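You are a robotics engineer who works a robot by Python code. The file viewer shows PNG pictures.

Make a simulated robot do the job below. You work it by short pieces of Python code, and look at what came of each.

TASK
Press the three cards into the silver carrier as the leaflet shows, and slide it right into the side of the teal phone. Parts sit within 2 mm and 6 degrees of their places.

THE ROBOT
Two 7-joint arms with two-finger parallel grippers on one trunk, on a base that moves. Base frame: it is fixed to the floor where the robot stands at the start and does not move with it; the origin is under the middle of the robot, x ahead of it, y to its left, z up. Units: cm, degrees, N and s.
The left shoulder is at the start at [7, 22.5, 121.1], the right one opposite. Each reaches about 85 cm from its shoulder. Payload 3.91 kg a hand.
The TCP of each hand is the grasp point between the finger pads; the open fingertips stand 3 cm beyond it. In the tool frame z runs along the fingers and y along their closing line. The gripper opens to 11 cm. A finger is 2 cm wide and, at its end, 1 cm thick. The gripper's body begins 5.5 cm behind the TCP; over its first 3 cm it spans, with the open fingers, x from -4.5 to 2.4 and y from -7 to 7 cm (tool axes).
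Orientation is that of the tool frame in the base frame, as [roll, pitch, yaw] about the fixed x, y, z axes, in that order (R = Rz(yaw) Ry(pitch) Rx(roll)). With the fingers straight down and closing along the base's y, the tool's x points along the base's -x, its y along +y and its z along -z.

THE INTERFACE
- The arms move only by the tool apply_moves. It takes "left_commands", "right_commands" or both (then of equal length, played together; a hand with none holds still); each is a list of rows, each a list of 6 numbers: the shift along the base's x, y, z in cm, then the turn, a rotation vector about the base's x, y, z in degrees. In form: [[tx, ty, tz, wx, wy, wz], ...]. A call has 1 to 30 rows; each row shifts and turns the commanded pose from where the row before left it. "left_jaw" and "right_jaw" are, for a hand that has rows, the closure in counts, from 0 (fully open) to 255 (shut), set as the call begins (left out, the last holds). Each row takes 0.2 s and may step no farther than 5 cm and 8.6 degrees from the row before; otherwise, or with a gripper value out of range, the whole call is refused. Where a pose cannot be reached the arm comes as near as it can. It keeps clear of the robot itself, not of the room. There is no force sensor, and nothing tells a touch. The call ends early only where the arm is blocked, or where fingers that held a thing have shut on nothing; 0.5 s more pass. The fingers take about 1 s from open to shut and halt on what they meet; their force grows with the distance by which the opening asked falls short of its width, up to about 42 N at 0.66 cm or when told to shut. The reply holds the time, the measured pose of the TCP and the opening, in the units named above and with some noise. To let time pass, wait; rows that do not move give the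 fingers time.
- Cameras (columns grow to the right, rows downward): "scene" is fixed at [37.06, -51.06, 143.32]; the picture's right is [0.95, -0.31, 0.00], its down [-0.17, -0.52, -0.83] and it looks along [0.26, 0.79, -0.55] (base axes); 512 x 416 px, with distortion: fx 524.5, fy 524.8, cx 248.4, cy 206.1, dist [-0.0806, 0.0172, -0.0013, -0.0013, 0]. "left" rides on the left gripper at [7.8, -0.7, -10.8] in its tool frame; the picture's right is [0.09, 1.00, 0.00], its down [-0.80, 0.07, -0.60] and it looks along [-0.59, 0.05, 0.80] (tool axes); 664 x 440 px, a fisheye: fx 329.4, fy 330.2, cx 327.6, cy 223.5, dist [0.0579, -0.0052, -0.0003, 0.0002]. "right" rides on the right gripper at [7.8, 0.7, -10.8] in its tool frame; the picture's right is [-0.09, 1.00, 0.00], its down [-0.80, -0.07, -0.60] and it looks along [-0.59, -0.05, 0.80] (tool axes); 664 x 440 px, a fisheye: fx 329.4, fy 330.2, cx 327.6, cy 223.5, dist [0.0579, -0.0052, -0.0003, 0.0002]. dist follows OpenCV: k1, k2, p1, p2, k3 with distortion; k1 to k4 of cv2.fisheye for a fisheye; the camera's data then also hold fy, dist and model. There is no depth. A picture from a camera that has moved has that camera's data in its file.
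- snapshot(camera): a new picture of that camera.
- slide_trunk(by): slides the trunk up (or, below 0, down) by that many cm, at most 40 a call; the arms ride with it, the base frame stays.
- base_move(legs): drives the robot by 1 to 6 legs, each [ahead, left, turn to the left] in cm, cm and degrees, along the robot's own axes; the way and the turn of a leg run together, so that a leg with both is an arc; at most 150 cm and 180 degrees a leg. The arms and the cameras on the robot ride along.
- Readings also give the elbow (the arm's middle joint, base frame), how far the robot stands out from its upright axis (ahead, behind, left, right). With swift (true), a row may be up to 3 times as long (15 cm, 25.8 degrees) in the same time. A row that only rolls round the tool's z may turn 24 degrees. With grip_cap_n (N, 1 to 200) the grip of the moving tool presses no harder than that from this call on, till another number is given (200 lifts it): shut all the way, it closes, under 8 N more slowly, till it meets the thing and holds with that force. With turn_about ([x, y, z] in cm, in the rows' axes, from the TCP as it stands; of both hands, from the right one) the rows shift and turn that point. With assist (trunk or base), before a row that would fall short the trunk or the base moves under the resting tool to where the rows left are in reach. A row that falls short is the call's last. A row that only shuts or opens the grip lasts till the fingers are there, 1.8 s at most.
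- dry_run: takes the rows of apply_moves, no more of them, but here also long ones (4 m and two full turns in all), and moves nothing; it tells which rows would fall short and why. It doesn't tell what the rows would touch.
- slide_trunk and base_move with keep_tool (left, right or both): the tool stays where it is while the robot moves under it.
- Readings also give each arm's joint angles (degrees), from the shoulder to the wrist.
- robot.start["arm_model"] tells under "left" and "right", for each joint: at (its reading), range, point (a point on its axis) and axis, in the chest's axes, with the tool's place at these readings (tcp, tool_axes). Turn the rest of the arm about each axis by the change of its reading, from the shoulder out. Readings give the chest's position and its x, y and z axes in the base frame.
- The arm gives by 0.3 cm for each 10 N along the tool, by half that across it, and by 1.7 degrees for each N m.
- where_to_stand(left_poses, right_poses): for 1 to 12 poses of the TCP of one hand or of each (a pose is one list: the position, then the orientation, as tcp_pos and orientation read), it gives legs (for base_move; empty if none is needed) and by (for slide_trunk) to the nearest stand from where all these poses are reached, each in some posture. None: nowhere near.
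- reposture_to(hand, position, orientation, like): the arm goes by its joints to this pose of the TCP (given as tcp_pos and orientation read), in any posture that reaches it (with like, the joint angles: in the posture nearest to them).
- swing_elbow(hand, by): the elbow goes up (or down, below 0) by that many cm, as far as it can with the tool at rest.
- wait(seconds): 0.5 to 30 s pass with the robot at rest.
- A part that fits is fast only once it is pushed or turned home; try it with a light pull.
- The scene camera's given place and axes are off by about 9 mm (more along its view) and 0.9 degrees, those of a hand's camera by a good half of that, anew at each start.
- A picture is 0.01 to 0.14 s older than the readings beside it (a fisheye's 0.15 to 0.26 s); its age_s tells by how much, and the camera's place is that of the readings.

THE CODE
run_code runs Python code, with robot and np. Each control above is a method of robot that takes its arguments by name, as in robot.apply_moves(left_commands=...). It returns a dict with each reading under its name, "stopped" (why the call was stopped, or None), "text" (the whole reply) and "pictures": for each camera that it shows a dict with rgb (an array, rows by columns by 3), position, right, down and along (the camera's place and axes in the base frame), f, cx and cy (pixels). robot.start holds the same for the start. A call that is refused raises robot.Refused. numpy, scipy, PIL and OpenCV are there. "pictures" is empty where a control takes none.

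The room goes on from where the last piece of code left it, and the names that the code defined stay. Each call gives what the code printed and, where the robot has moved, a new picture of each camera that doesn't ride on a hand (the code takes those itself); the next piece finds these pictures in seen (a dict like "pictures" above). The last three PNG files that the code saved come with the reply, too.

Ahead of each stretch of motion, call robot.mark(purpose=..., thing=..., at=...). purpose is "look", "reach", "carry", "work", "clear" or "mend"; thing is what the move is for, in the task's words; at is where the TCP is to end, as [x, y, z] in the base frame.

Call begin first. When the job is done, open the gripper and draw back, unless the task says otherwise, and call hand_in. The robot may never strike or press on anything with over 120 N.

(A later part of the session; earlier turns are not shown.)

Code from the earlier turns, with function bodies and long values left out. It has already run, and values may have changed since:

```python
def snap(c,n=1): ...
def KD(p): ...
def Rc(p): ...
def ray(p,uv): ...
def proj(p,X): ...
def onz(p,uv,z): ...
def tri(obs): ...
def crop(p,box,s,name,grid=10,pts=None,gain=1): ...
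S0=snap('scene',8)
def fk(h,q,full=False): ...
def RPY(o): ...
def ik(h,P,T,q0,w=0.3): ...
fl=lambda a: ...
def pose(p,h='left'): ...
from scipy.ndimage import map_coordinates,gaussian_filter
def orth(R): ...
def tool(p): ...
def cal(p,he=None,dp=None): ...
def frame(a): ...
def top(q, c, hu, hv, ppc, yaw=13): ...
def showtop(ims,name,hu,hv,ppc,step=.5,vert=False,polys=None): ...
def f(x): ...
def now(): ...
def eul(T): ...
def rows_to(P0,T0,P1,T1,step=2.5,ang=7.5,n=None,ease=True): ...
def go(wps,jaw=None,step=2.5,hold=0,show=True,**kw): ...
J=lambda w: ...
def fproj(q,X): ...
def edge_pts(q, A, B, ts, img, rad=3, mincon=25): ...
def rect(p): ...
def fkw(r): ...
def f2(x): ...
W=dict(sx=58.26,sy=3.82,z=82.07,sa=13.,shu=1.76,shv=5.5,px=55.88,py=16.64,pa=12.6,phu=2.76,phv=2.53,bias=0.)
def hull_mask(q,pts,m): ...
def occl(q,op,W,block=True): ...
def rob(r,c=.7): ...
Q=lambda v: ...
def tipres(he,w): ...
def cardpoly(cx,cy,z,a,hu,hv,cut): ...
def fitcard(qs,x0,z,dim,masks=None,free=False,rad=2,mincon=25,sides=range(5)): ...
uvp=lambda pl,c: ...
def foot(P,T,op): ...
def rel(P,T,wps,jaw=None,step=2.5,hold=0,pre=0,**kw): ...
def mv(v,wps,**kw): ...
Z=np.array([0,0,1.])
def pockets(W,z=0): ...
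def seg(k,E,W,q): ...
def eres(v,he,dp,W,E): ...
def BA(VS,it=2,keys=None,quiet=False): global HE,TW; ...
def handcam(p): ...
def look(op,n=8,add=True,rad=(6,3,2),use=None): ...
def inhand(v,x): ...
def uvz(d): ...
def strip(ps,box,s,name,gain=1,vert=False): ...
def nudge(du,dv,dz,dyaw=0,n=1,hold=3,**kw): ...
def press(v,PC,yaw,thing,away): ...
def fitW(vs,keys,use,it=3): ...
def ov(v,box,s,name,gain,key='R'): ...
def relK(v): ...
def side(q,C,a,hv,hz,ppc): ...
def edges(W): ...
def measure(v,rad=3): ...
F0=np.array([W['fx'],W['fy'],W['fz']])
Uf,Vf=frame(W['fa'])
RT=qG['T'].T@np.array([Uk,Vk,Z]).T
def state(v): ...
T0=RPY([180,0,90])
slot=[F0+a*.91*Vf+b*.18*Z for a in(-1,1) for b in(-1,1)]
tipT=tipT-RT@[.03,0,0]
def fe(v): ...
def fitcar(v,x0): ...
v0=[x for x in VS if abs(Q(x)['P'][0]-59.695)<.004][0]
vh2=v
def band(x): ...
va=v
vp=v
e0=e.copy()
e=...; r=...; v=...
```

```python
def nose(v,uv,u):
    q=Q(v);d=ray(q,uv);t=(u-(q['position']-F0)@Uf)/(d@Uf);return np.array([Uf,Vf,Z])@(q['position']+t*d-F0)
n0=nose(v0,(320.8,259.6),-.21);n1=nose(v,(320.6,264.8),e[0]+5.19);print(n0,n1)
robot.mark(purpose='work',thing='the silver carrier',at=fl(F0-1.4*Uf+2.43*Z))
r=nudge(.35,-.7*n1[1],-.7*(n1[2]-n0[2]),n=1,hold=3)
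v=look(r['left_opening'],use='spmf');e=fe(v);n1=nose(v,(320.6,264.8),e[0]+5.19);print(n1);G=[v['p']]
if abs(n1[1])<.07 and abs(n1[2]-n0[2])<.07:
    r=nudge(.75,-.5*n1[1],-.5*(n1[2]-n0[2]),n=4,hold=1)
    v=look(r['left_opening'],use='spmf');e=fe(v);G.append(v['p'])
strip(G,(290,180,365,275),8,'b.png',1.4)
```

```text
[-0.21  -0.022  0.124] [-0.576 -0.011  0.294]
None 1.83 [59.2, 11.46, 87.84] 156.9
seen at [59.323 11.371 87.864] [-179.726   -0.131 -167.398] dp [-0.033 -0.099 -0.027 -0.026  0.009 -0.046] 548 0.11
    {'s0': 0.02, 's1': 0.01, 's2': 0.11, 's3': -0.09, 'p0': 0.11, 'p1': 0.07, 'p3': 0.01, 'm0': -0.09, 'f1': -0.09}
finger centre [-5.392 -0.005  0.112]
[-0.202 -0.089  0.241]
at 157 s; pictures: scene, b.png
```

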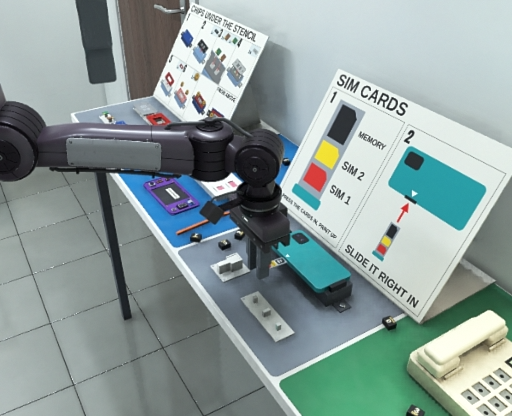

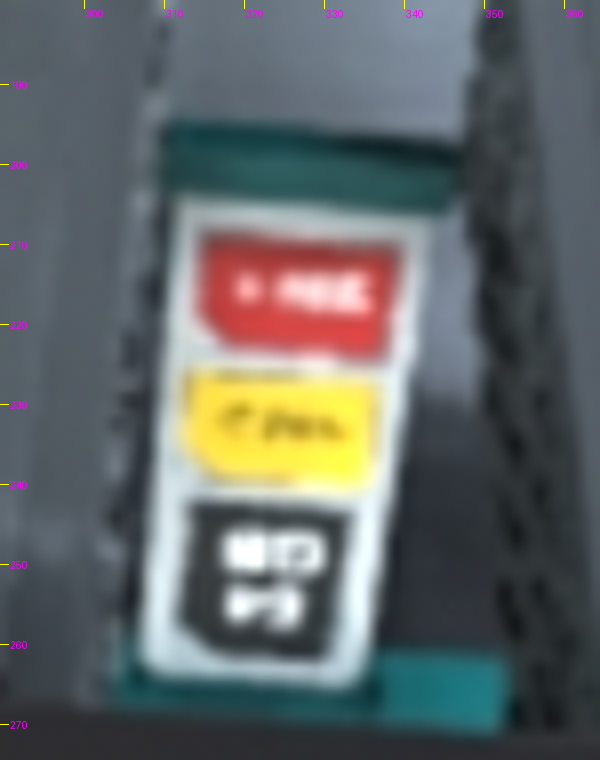

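```python
r=nudge(.02,.06,-.08,n=1,hold=2)
v=look(r['left_opening'],use='spmf');e=fe(v);n1=nose(v,(320.6,264.8),e[0]+5.19);print(n1);G=[v['p']]
if abs(n1[1])<.08 and .07<n1[2]<.22:
    r=nudge(.75,-.5*n1[1],-.5*(n1[2]-.15),n=4,hold=1)
    v=look(r['left_opening'],use='spmf');e=fe(v);G.append(v['p'])
strip(G,(290,180,365,275),8,'b.png',1.4)
```

```text
None 1.83 [59.25, 11.23, 87.64] 157.6
seen at [59.322 11.392 87.767] [-179.74    -0.182 -167.405] dp [-0.037 -0.132  0.061 -0.138 -0.097  0.007] 553 0.11
    {'s0': 0.02, 's1': 0.01, 's2': 0.29, 's3': 0.01, 'p0': 0.12, 'p1': 0.06, 'p3': 0.01, 'm0': 0.0, 'f1': -0.08}
finger centre [-5.391  0.016  0.015]
[-0.201 -0.068  0.14 ]
None 1.87 [59.81, 11.48, 87.51] 158.8
seen at [59.787 11.503 87.617] [-179.792   -0.514 -167.449] dp [-0.125 -0.056 -0.003 -0.093 -0.015 -0.019] 529 0.11
    {'s0': 0.0, 's1': 0.01, 's2': 0.02, 's3': 0.01, 'p0': 0.02, 'p1': 0.2, 'p3': 0.01, 'm0': 0.03, 'f1': 0.02}
finger centre [-4.927  0.025 -0.135]
at 159 s; pictures: scene, b.png
```

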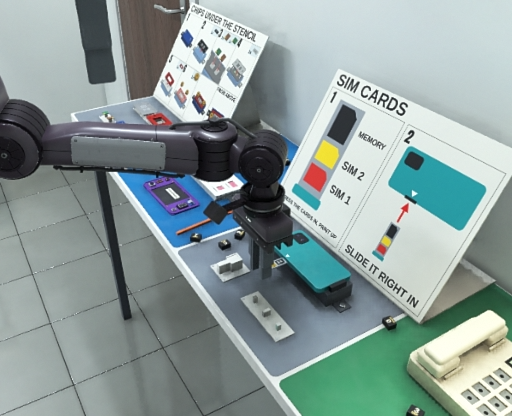

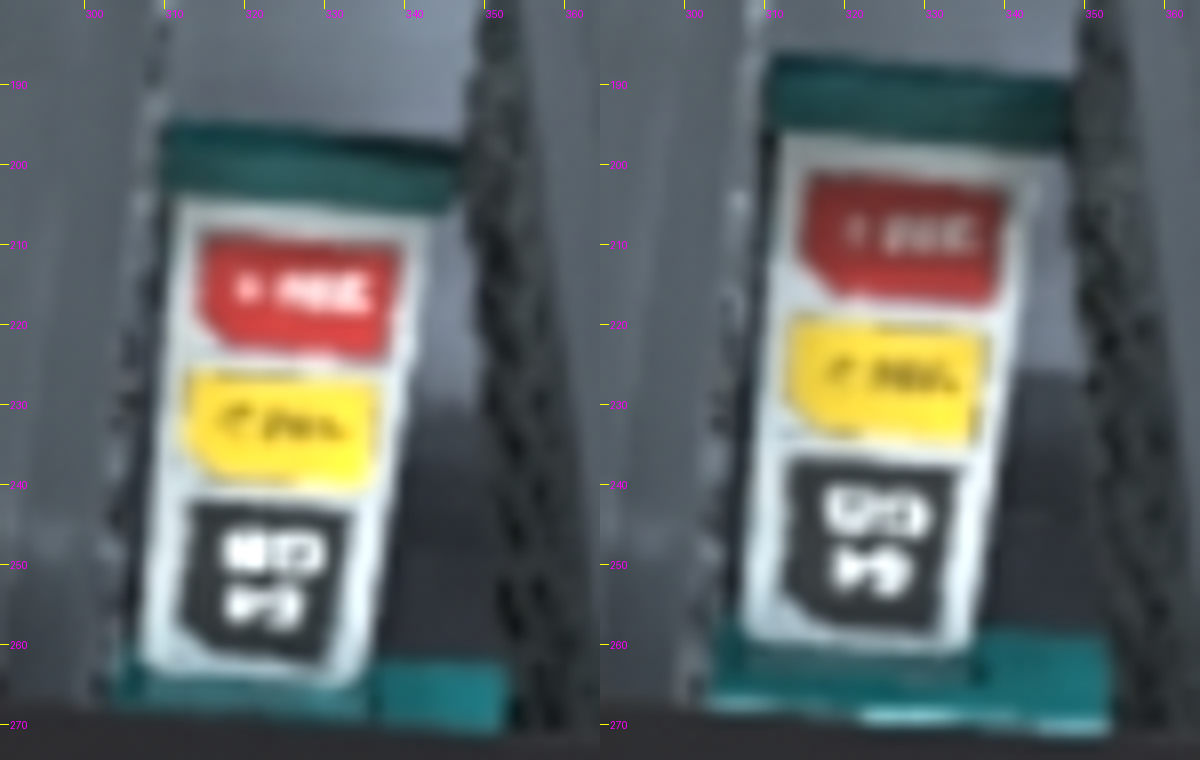

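```python
def nosepx(v):
    a=v['p']['rgb'][250:269,316:327,0].mean(1);s=np.arange(0,18,.05);pr=map_coordinates(a,[s],order=3);g=-np.gradient(pr);g[:120]=0;y=250+s[g.argmax()]
    row=v['p']['rgb'][int(round(y))-5:int(round(y))-3,300:342,0].mean(0);s=np.arange(0,41,.05);g=np.gradient(map_coordinates(row,[s],order=3))
    xl=300+s[:220][g[:220].argmax()];xr=300+s[640:][g[640:].argmin()];return np.array([(xl+xr)/2-.45,y])
print(nosepx(v0),nose(v0,nosepx(v0),-.21));n1=nose(v,nosepx(v),0);off=-e[0];print(nosepx(v),n1)
robot.mark(purpose='mend',thing='the silver carrier',at=fl(F0-5.1*Uf+2.5*Z))
d=-.45*Uf
r=robot.apply_moves(left_commands=[fl(np.r_[d,0,0,0]),fl(np.r_[(.12-n1[2]-.1)*Z-n1[1]*.7*Vf,0,0,0])]+[[0]*6]*3)
v=look(r['left_opening'],use='spmf');e=fe(v);print(nosepx(v),nose(v,nosepx(v),e[0]+off));print(fitcar(v,[-.15,0,0.1,0,0,0]))
crop(v['p'],(290,180,360,275),10,'b.png',gain=1.4,pts=fproj(Q(v),slot),grid=5)
```

```text
[320.75 259.65] [-0.21  -0.025  0.128]
[321.15 260.75] [ 0.    -0.051 -0.099]
seen at [59.616 11.415 87.815] [-179.777   -0.087 -167.396] dp [ 0.024 -0.082  0.002 -0.029 -0.108 -0.009] 528 0.11
    {'s0': 0.01, 's1': 0.01, 's2': 0.11, 's3': 0.01, 'p0': 0.11, 'p1': 0.12, 'p3': 0.01, 'm0': 0.01, 'f1': -0.05}
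finger centre [-5.095 -0.024  0.063]
[321.925 259.85 ] [-0.168 -0.053  0.057]
[-0.506 -0.094  0.265  0.832 -0.926 -0.011]
at 160 s; pictures: scene, b.png
```

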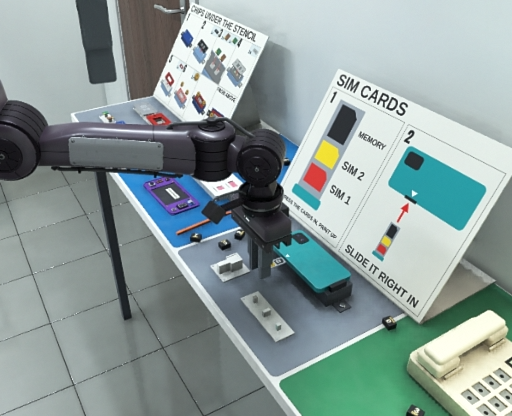

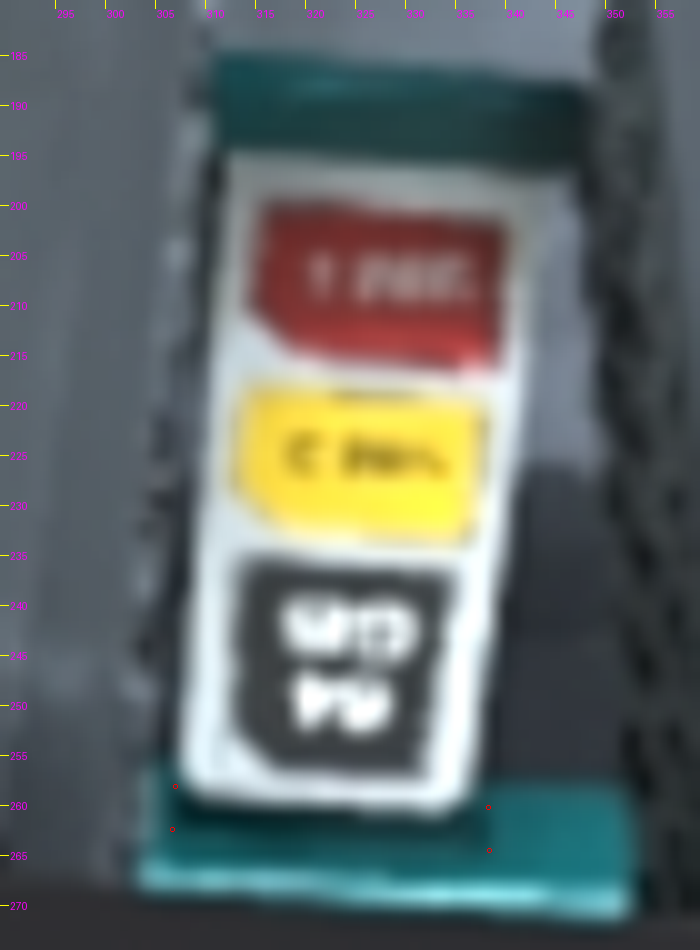

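```python
robot.mark(purpose='work',thing='the silver carrier',at=fl(F0-1.3*Uf+2.43*Z))
G=[v['p']]
r=nudge(.42,.04,0,n=3,hold=2)
v=look(r['left_opening'],use='spmf');e=fe(v);G.append(v['p'])
strip(G,(290,180,365,275),8,'b.png',1.4)
```

```text
None 1.84 [59.86, 11.52, 87.71] 161.0
seen at [59.946 11.581 87.744] [-179.725   -0.076 -167.389] dp [-0.083 -0.125 -0.    -0.067 -0.04  -0.008] 545 0.11
    {'s0': 0.02, 's1': 0.01, 's2': 0.01, 's3': 0.01, 'p0': 0.02, 'p1': 0.01, 'p3': 0.01, 'm0': 0.02, 'f0': 0.12, 'f1': -0.08}
finger centre [-4.736  0.063 -0.008]
at 161 s; pictures: scene, b.png
```

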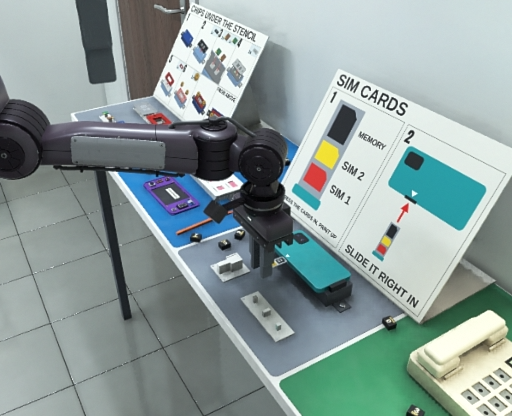

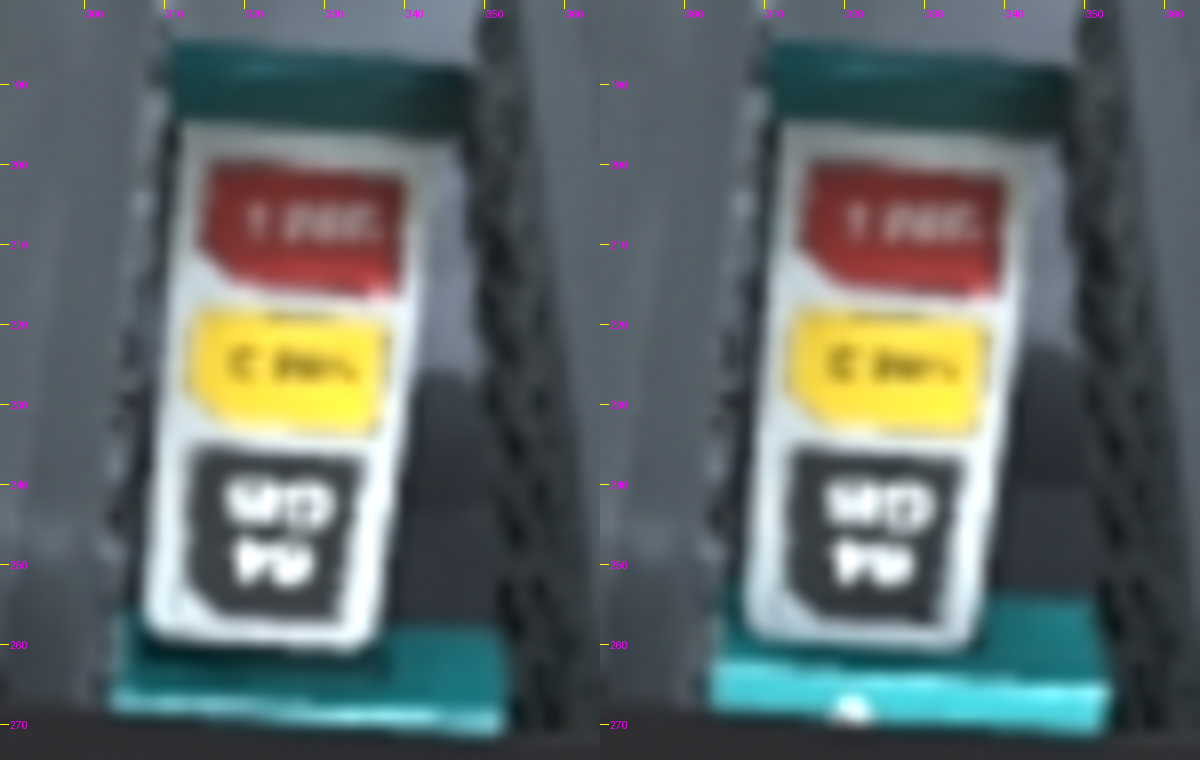

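```python
def capy(v):
    a=v['p']['rgb'][186:200,320:337,0].mean(1);s=np.arange(0,13,.05);return 186+s[np.gradient(map_coordinates(a,[s],order=3)).argmax()]
y0=capy(v);u0=e[0]
r=nudge(.45,-.02,.04,n=2,hold=2)
v=look(r['left_opening'],use='spmf');e=fe(v);G=[v['p']];print(y0,capy(v))
if abs(capy(v)-y0)<1 and e[0]-u0>.3:
    r=nudge(-1.35-e[0],-.5*e[1],-.5*(e[2]-.02),n=9,hold=3)
    v=look(r['left_opening'],use='spmf');e=fe(v);G.append(v['p']);print(capy(v))
strip(G,(290,180,365,275),8,'b.png',1.4)
```

```text
None 1.84 [60.35, 11.57, 87.71] 162.0
seen at [60.472 11.718 87.731] [-179.76    -0.053 -167.4  ] dp [-0.067  0.02  -0.064 -0.063 -0.061  0.015] 542 0.11
    {'s0': 0.01, 's1': 0.01, 's2': 0.01, 's3': 0.01, 'p0': 0.01, 'p1': 0.21, 'p3': 0.02, 'm0': 0.01, 'f0': 0.01, 'f1': 0.01}
finger centre [-4.192  0.083 -0.021]
196.15 196.1
None 1.84 [63.1, 12.14, 87.78] 164.5
seen at [63.114 12.232 87.892] [-179.713    0.184 -167.312] dp [-0.057 -0.12   0.061  0.053  0.089  0.074] 371 0.1
    {'s0': 0.02, 's1': 0.02, 's2': 0.0, 'p0': 0.02, 'p1': 0.11, 'p3': 0.12, 'f0': 0.11, 'f1': 0.02}
finger centre [-1.491  0.     0.14 ]
195.2
at 165 s; pictures: scene, b.png
```

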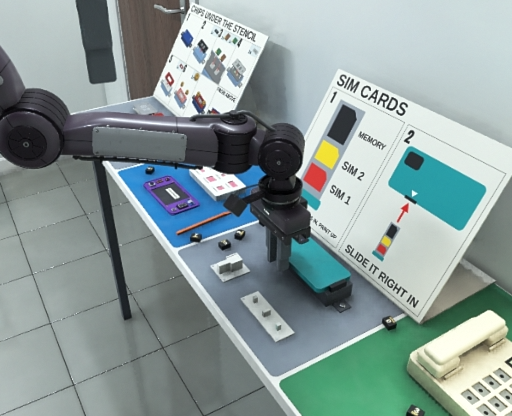

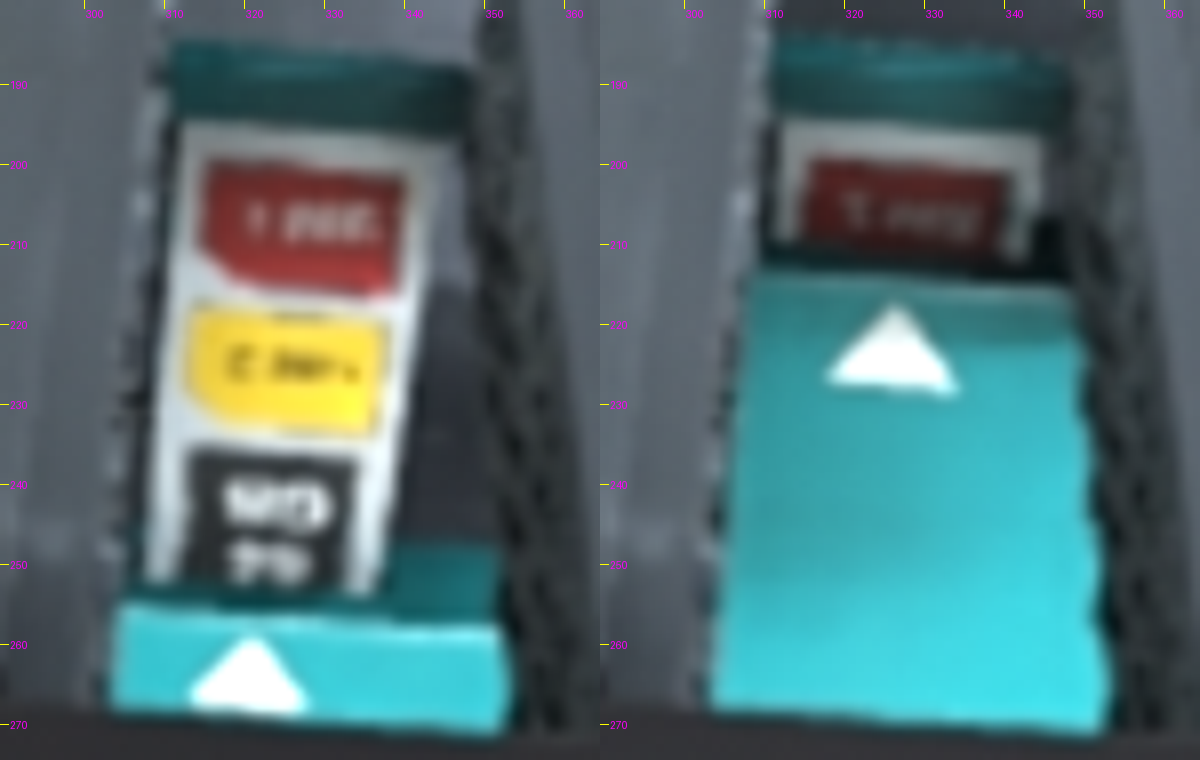

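```python
d=((-2.7-e[0])*Uf-.05*Z)/3
r=robot.apply_moves(left_commands=[[0]*6]*3+[fl(np.r_[d,0,0,0])]*3+[[0]*6],left_jaw=J(2.5));HELD=None
v=look(r['left_opening'],use='spmf');e=fe(v)
showtop([top(Q(v),F0+.19*Z,2,1.3,160,W['fa'])*1.8],'a.png',2,1.3,160,step=.2)
if e[0]<-2.45:
    d=((-1.05-e[0])*Uf-.6*e[1]*Vf-.6*(e[2]-.03)*Z)/7
    r=robot.apply_moves(left_commands=[[0]*6]*3+[fl(np.r_[d,0,0,0])]*7+[[0]*6]*4,left_jaw=255,grip_cap_n=20);print(r['stopped'],r['left_opening'],r['chest axes'])
    v=look(r['left_opening'],use='spmf');e=fe(v)
```

```text
seen at [62.075 11.99  87.697] [-179.729    0.028 -167.299] dp [ 0.052  0.005 -0.064  0.012 -0.067 -0.141] 561 0.11
    {'s0': 0.01, 's1': -0.09, 's2': 0.1, 's3': -0.08, 'p0': 0.01, 'p1': -0.09, 'p3': 0.03, 'f0': 0.0, 'f1': 0.0}
finger centre [-2.564 -0.006 -0.055]
None 0.0 [[1.0, 0.0, -0.0022], [0.0, 1.0, 0.0005], [0.0022, -0.0005, 1.0]]
seen at [63.144 12.327 87.751] [-179.809   -0.59  -167.409] dp [-0.052 -0.003 -0.022 -0.066 -0.059 -0.027] 395 0.11
    {'s0': 0.02, 's1': 0.01, 's2': 0.11, 's3': 0.11, 'p0': 0.01, 'p1': 0.06, 'f0': 0.01, 'f1': -0.09}
finger centre [-1.473  0.091 -0.001]
at 172 s; pictures: scene, a.png
```

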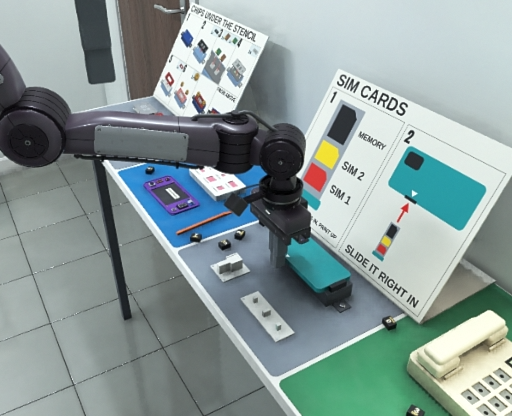

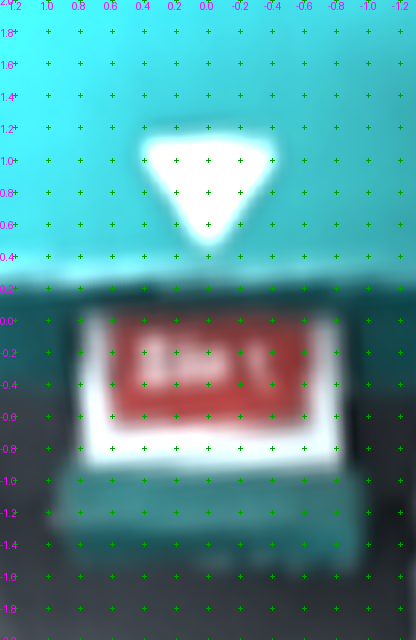

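```python
Pend=Q(v)['P']-6*Uf+7*Z
robot.mark(purpose='clear',thing='the silver carrier',at=fl(Pend))
d=-1.0*Uf/3
r=robot.apply_moves(left_commands=[fl(np.r_[d,0,0,0])]*3)
d=-.15*Uf+.25*Z
r=robot.apply_moves(left_commands=[fl(np.r_[d,0,0,0])]*3+[[0]*6],left_jaw=J(4.5))
v=look(r['left_opening'],n=16,use='spmf');e=fe(v);vh3=v;band(vh2);band(v)
r=mv(v,[(Pend,RPY([180,4,192.6]))],jaw=0,step=2,grip_cap_n=200,hold=1)
if 'reach' in r['text']:print(r['text'])
v=look(11,n=16,use='spmft')
showtop([top(Q(x),F0+.19*Z,1.5,1.3,160,W['fa'])*1.8 for x in(vh2,vh3,v)],'a.png',1.5,1.3,160,step=.2)
crop(v['p'],(0,0,664,440),2,'b.png',grid=50)
S=snap('scene',8);strip([S0,S],(180,200,410,350),3,'c.png')
```

```text
seen at [62.186 12.045 88.478] [ 179.955    0.249 -167.333] dp [ 0.048  0.024 -0.015  0.056 -0.068  0.001] 574 0.11
    {'s0': 0.01, 's1': 0.01, 's2': 0.12, 's3': 0.01, 'p0': 0.01, 'p1': -0.09, 'p3': 0.01, 'f0': 0.01, 'f1': -0.09, 'f3': 1.21}
finger centre [-2.434  0.037  0.726]
   R [32. 10. 10. 26. 43. 47. 36. 26. 20. 20. 20. 22. 23. 24. 22. 21.]
   R [30. 13. 18. 40. 61. 64. 50. 36. 28. 27. 31. 38. 43. 39. 30. 25.]
aim [57.291 11.007 94.751] [-180.     4.  -167.4] read [57.1, 10.94, 94.8] [180.0, 4.0, -167.4] open 11.0 [8.3, -2.1, -13.1, 91.5, -16.2, -96.7, 41.9] trunk [-88.5, 5.5] t 175.9
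seen at [57.14  11.035 94.866] [-179.921    3.897 -167.362] dp [-0.028 -0.025 -0.046 -0.065 -0.034 -0.119] 698 0.12
    {'s0': 0.01, 's1': -0.09, 's2': 0.0, 's3': -0.08, 'p0': 0.02, 'p1': -0.19, 'p2': 0.01, 'p3': 0.01, 'm0': 0.01, 'f0': -0.08, 'f1': 0.02, 't0': -0.38, 't1': -0.09, 't2': 0.0}
at 176 s; pictures: scene, a.png, b.png, c.png
```

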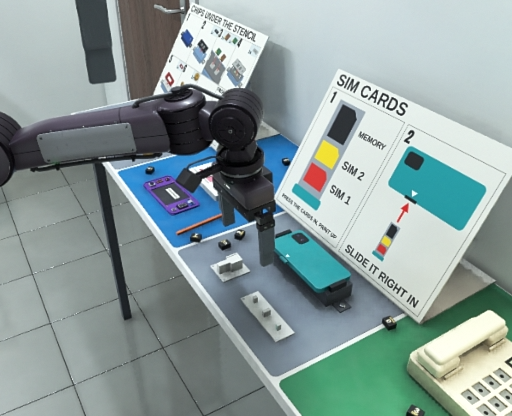

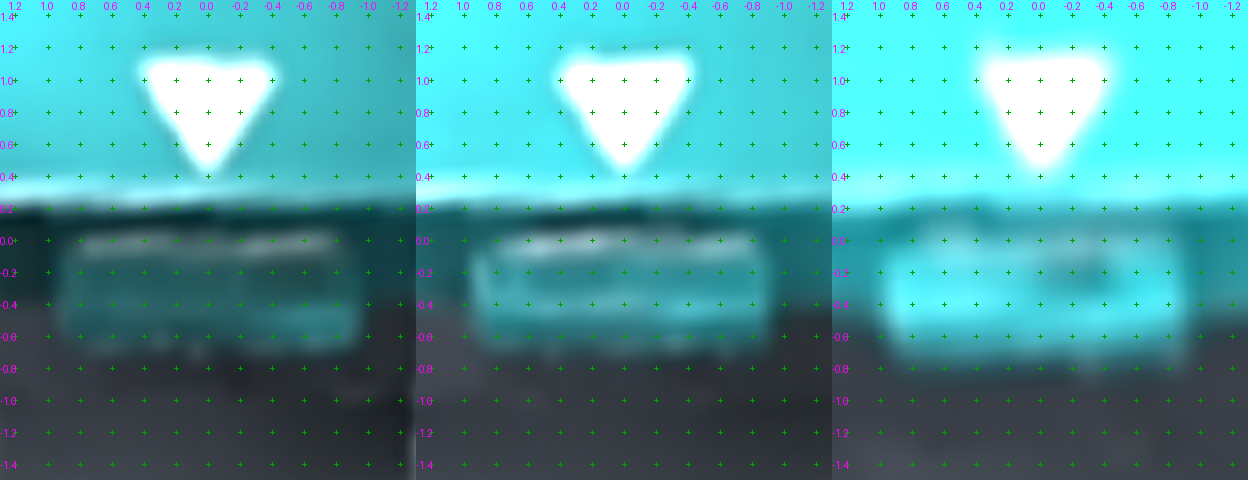

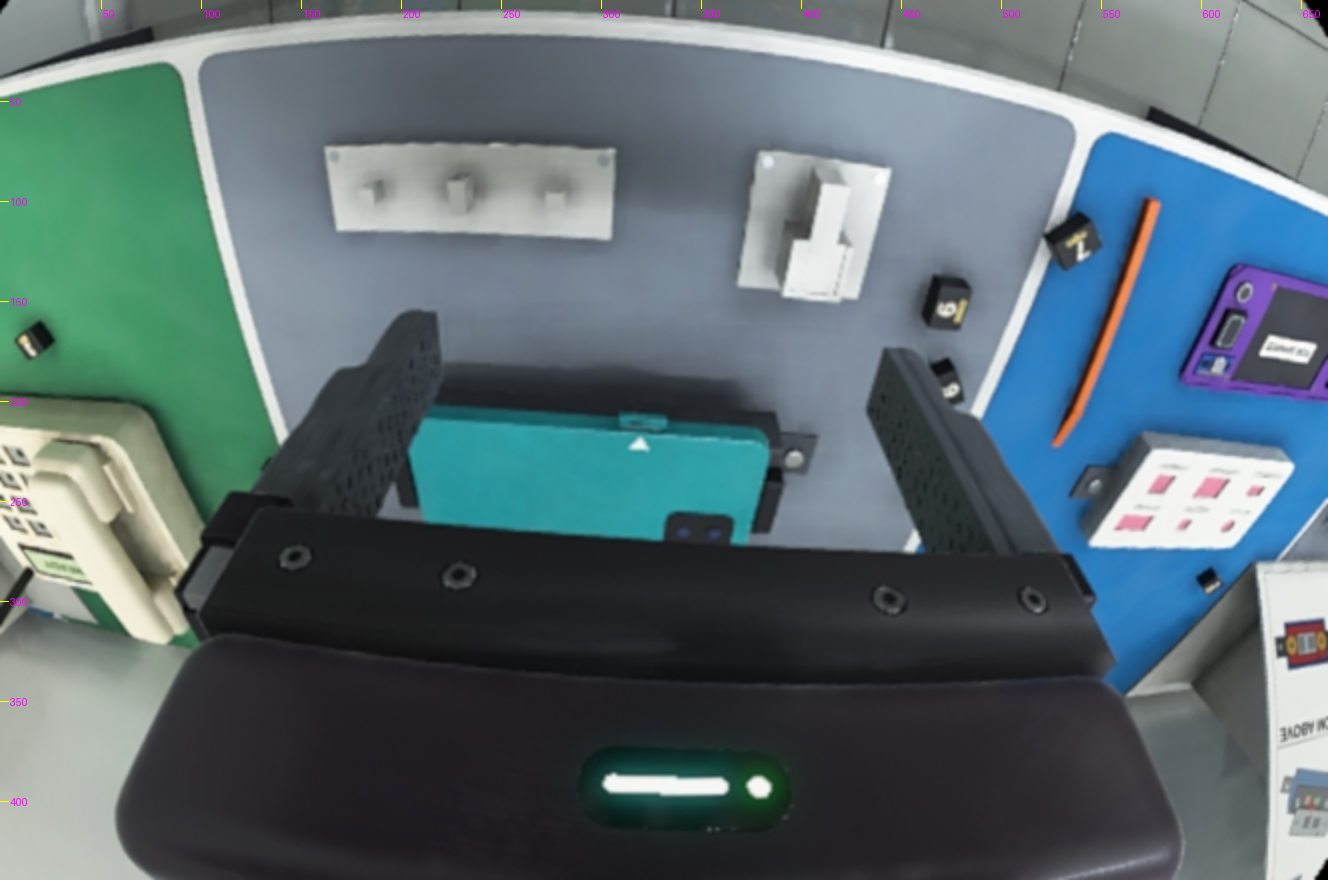

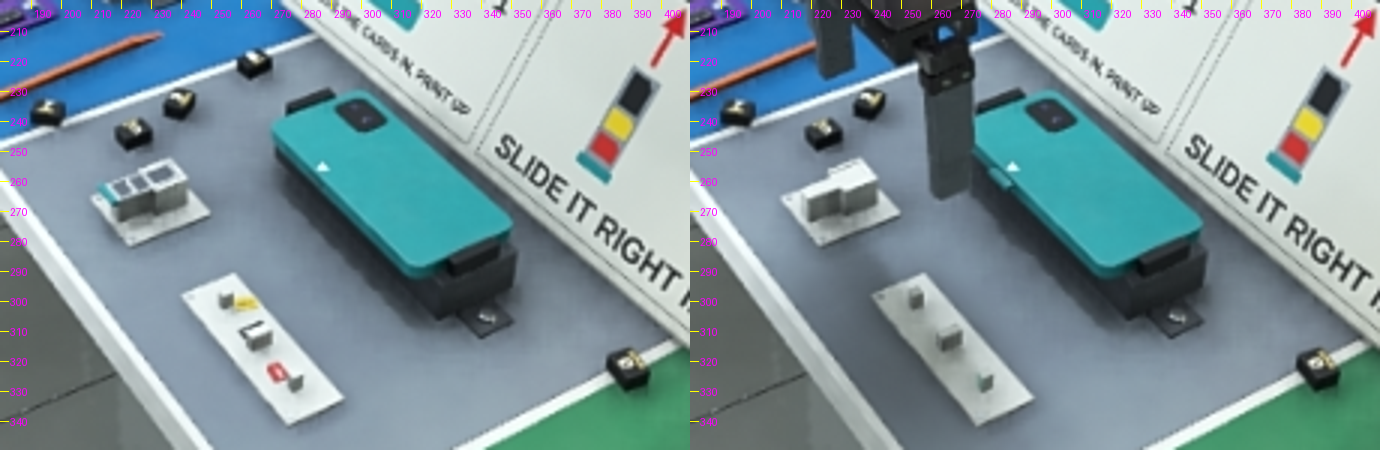

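Request:
hand_in()

```text
Handed in.
```

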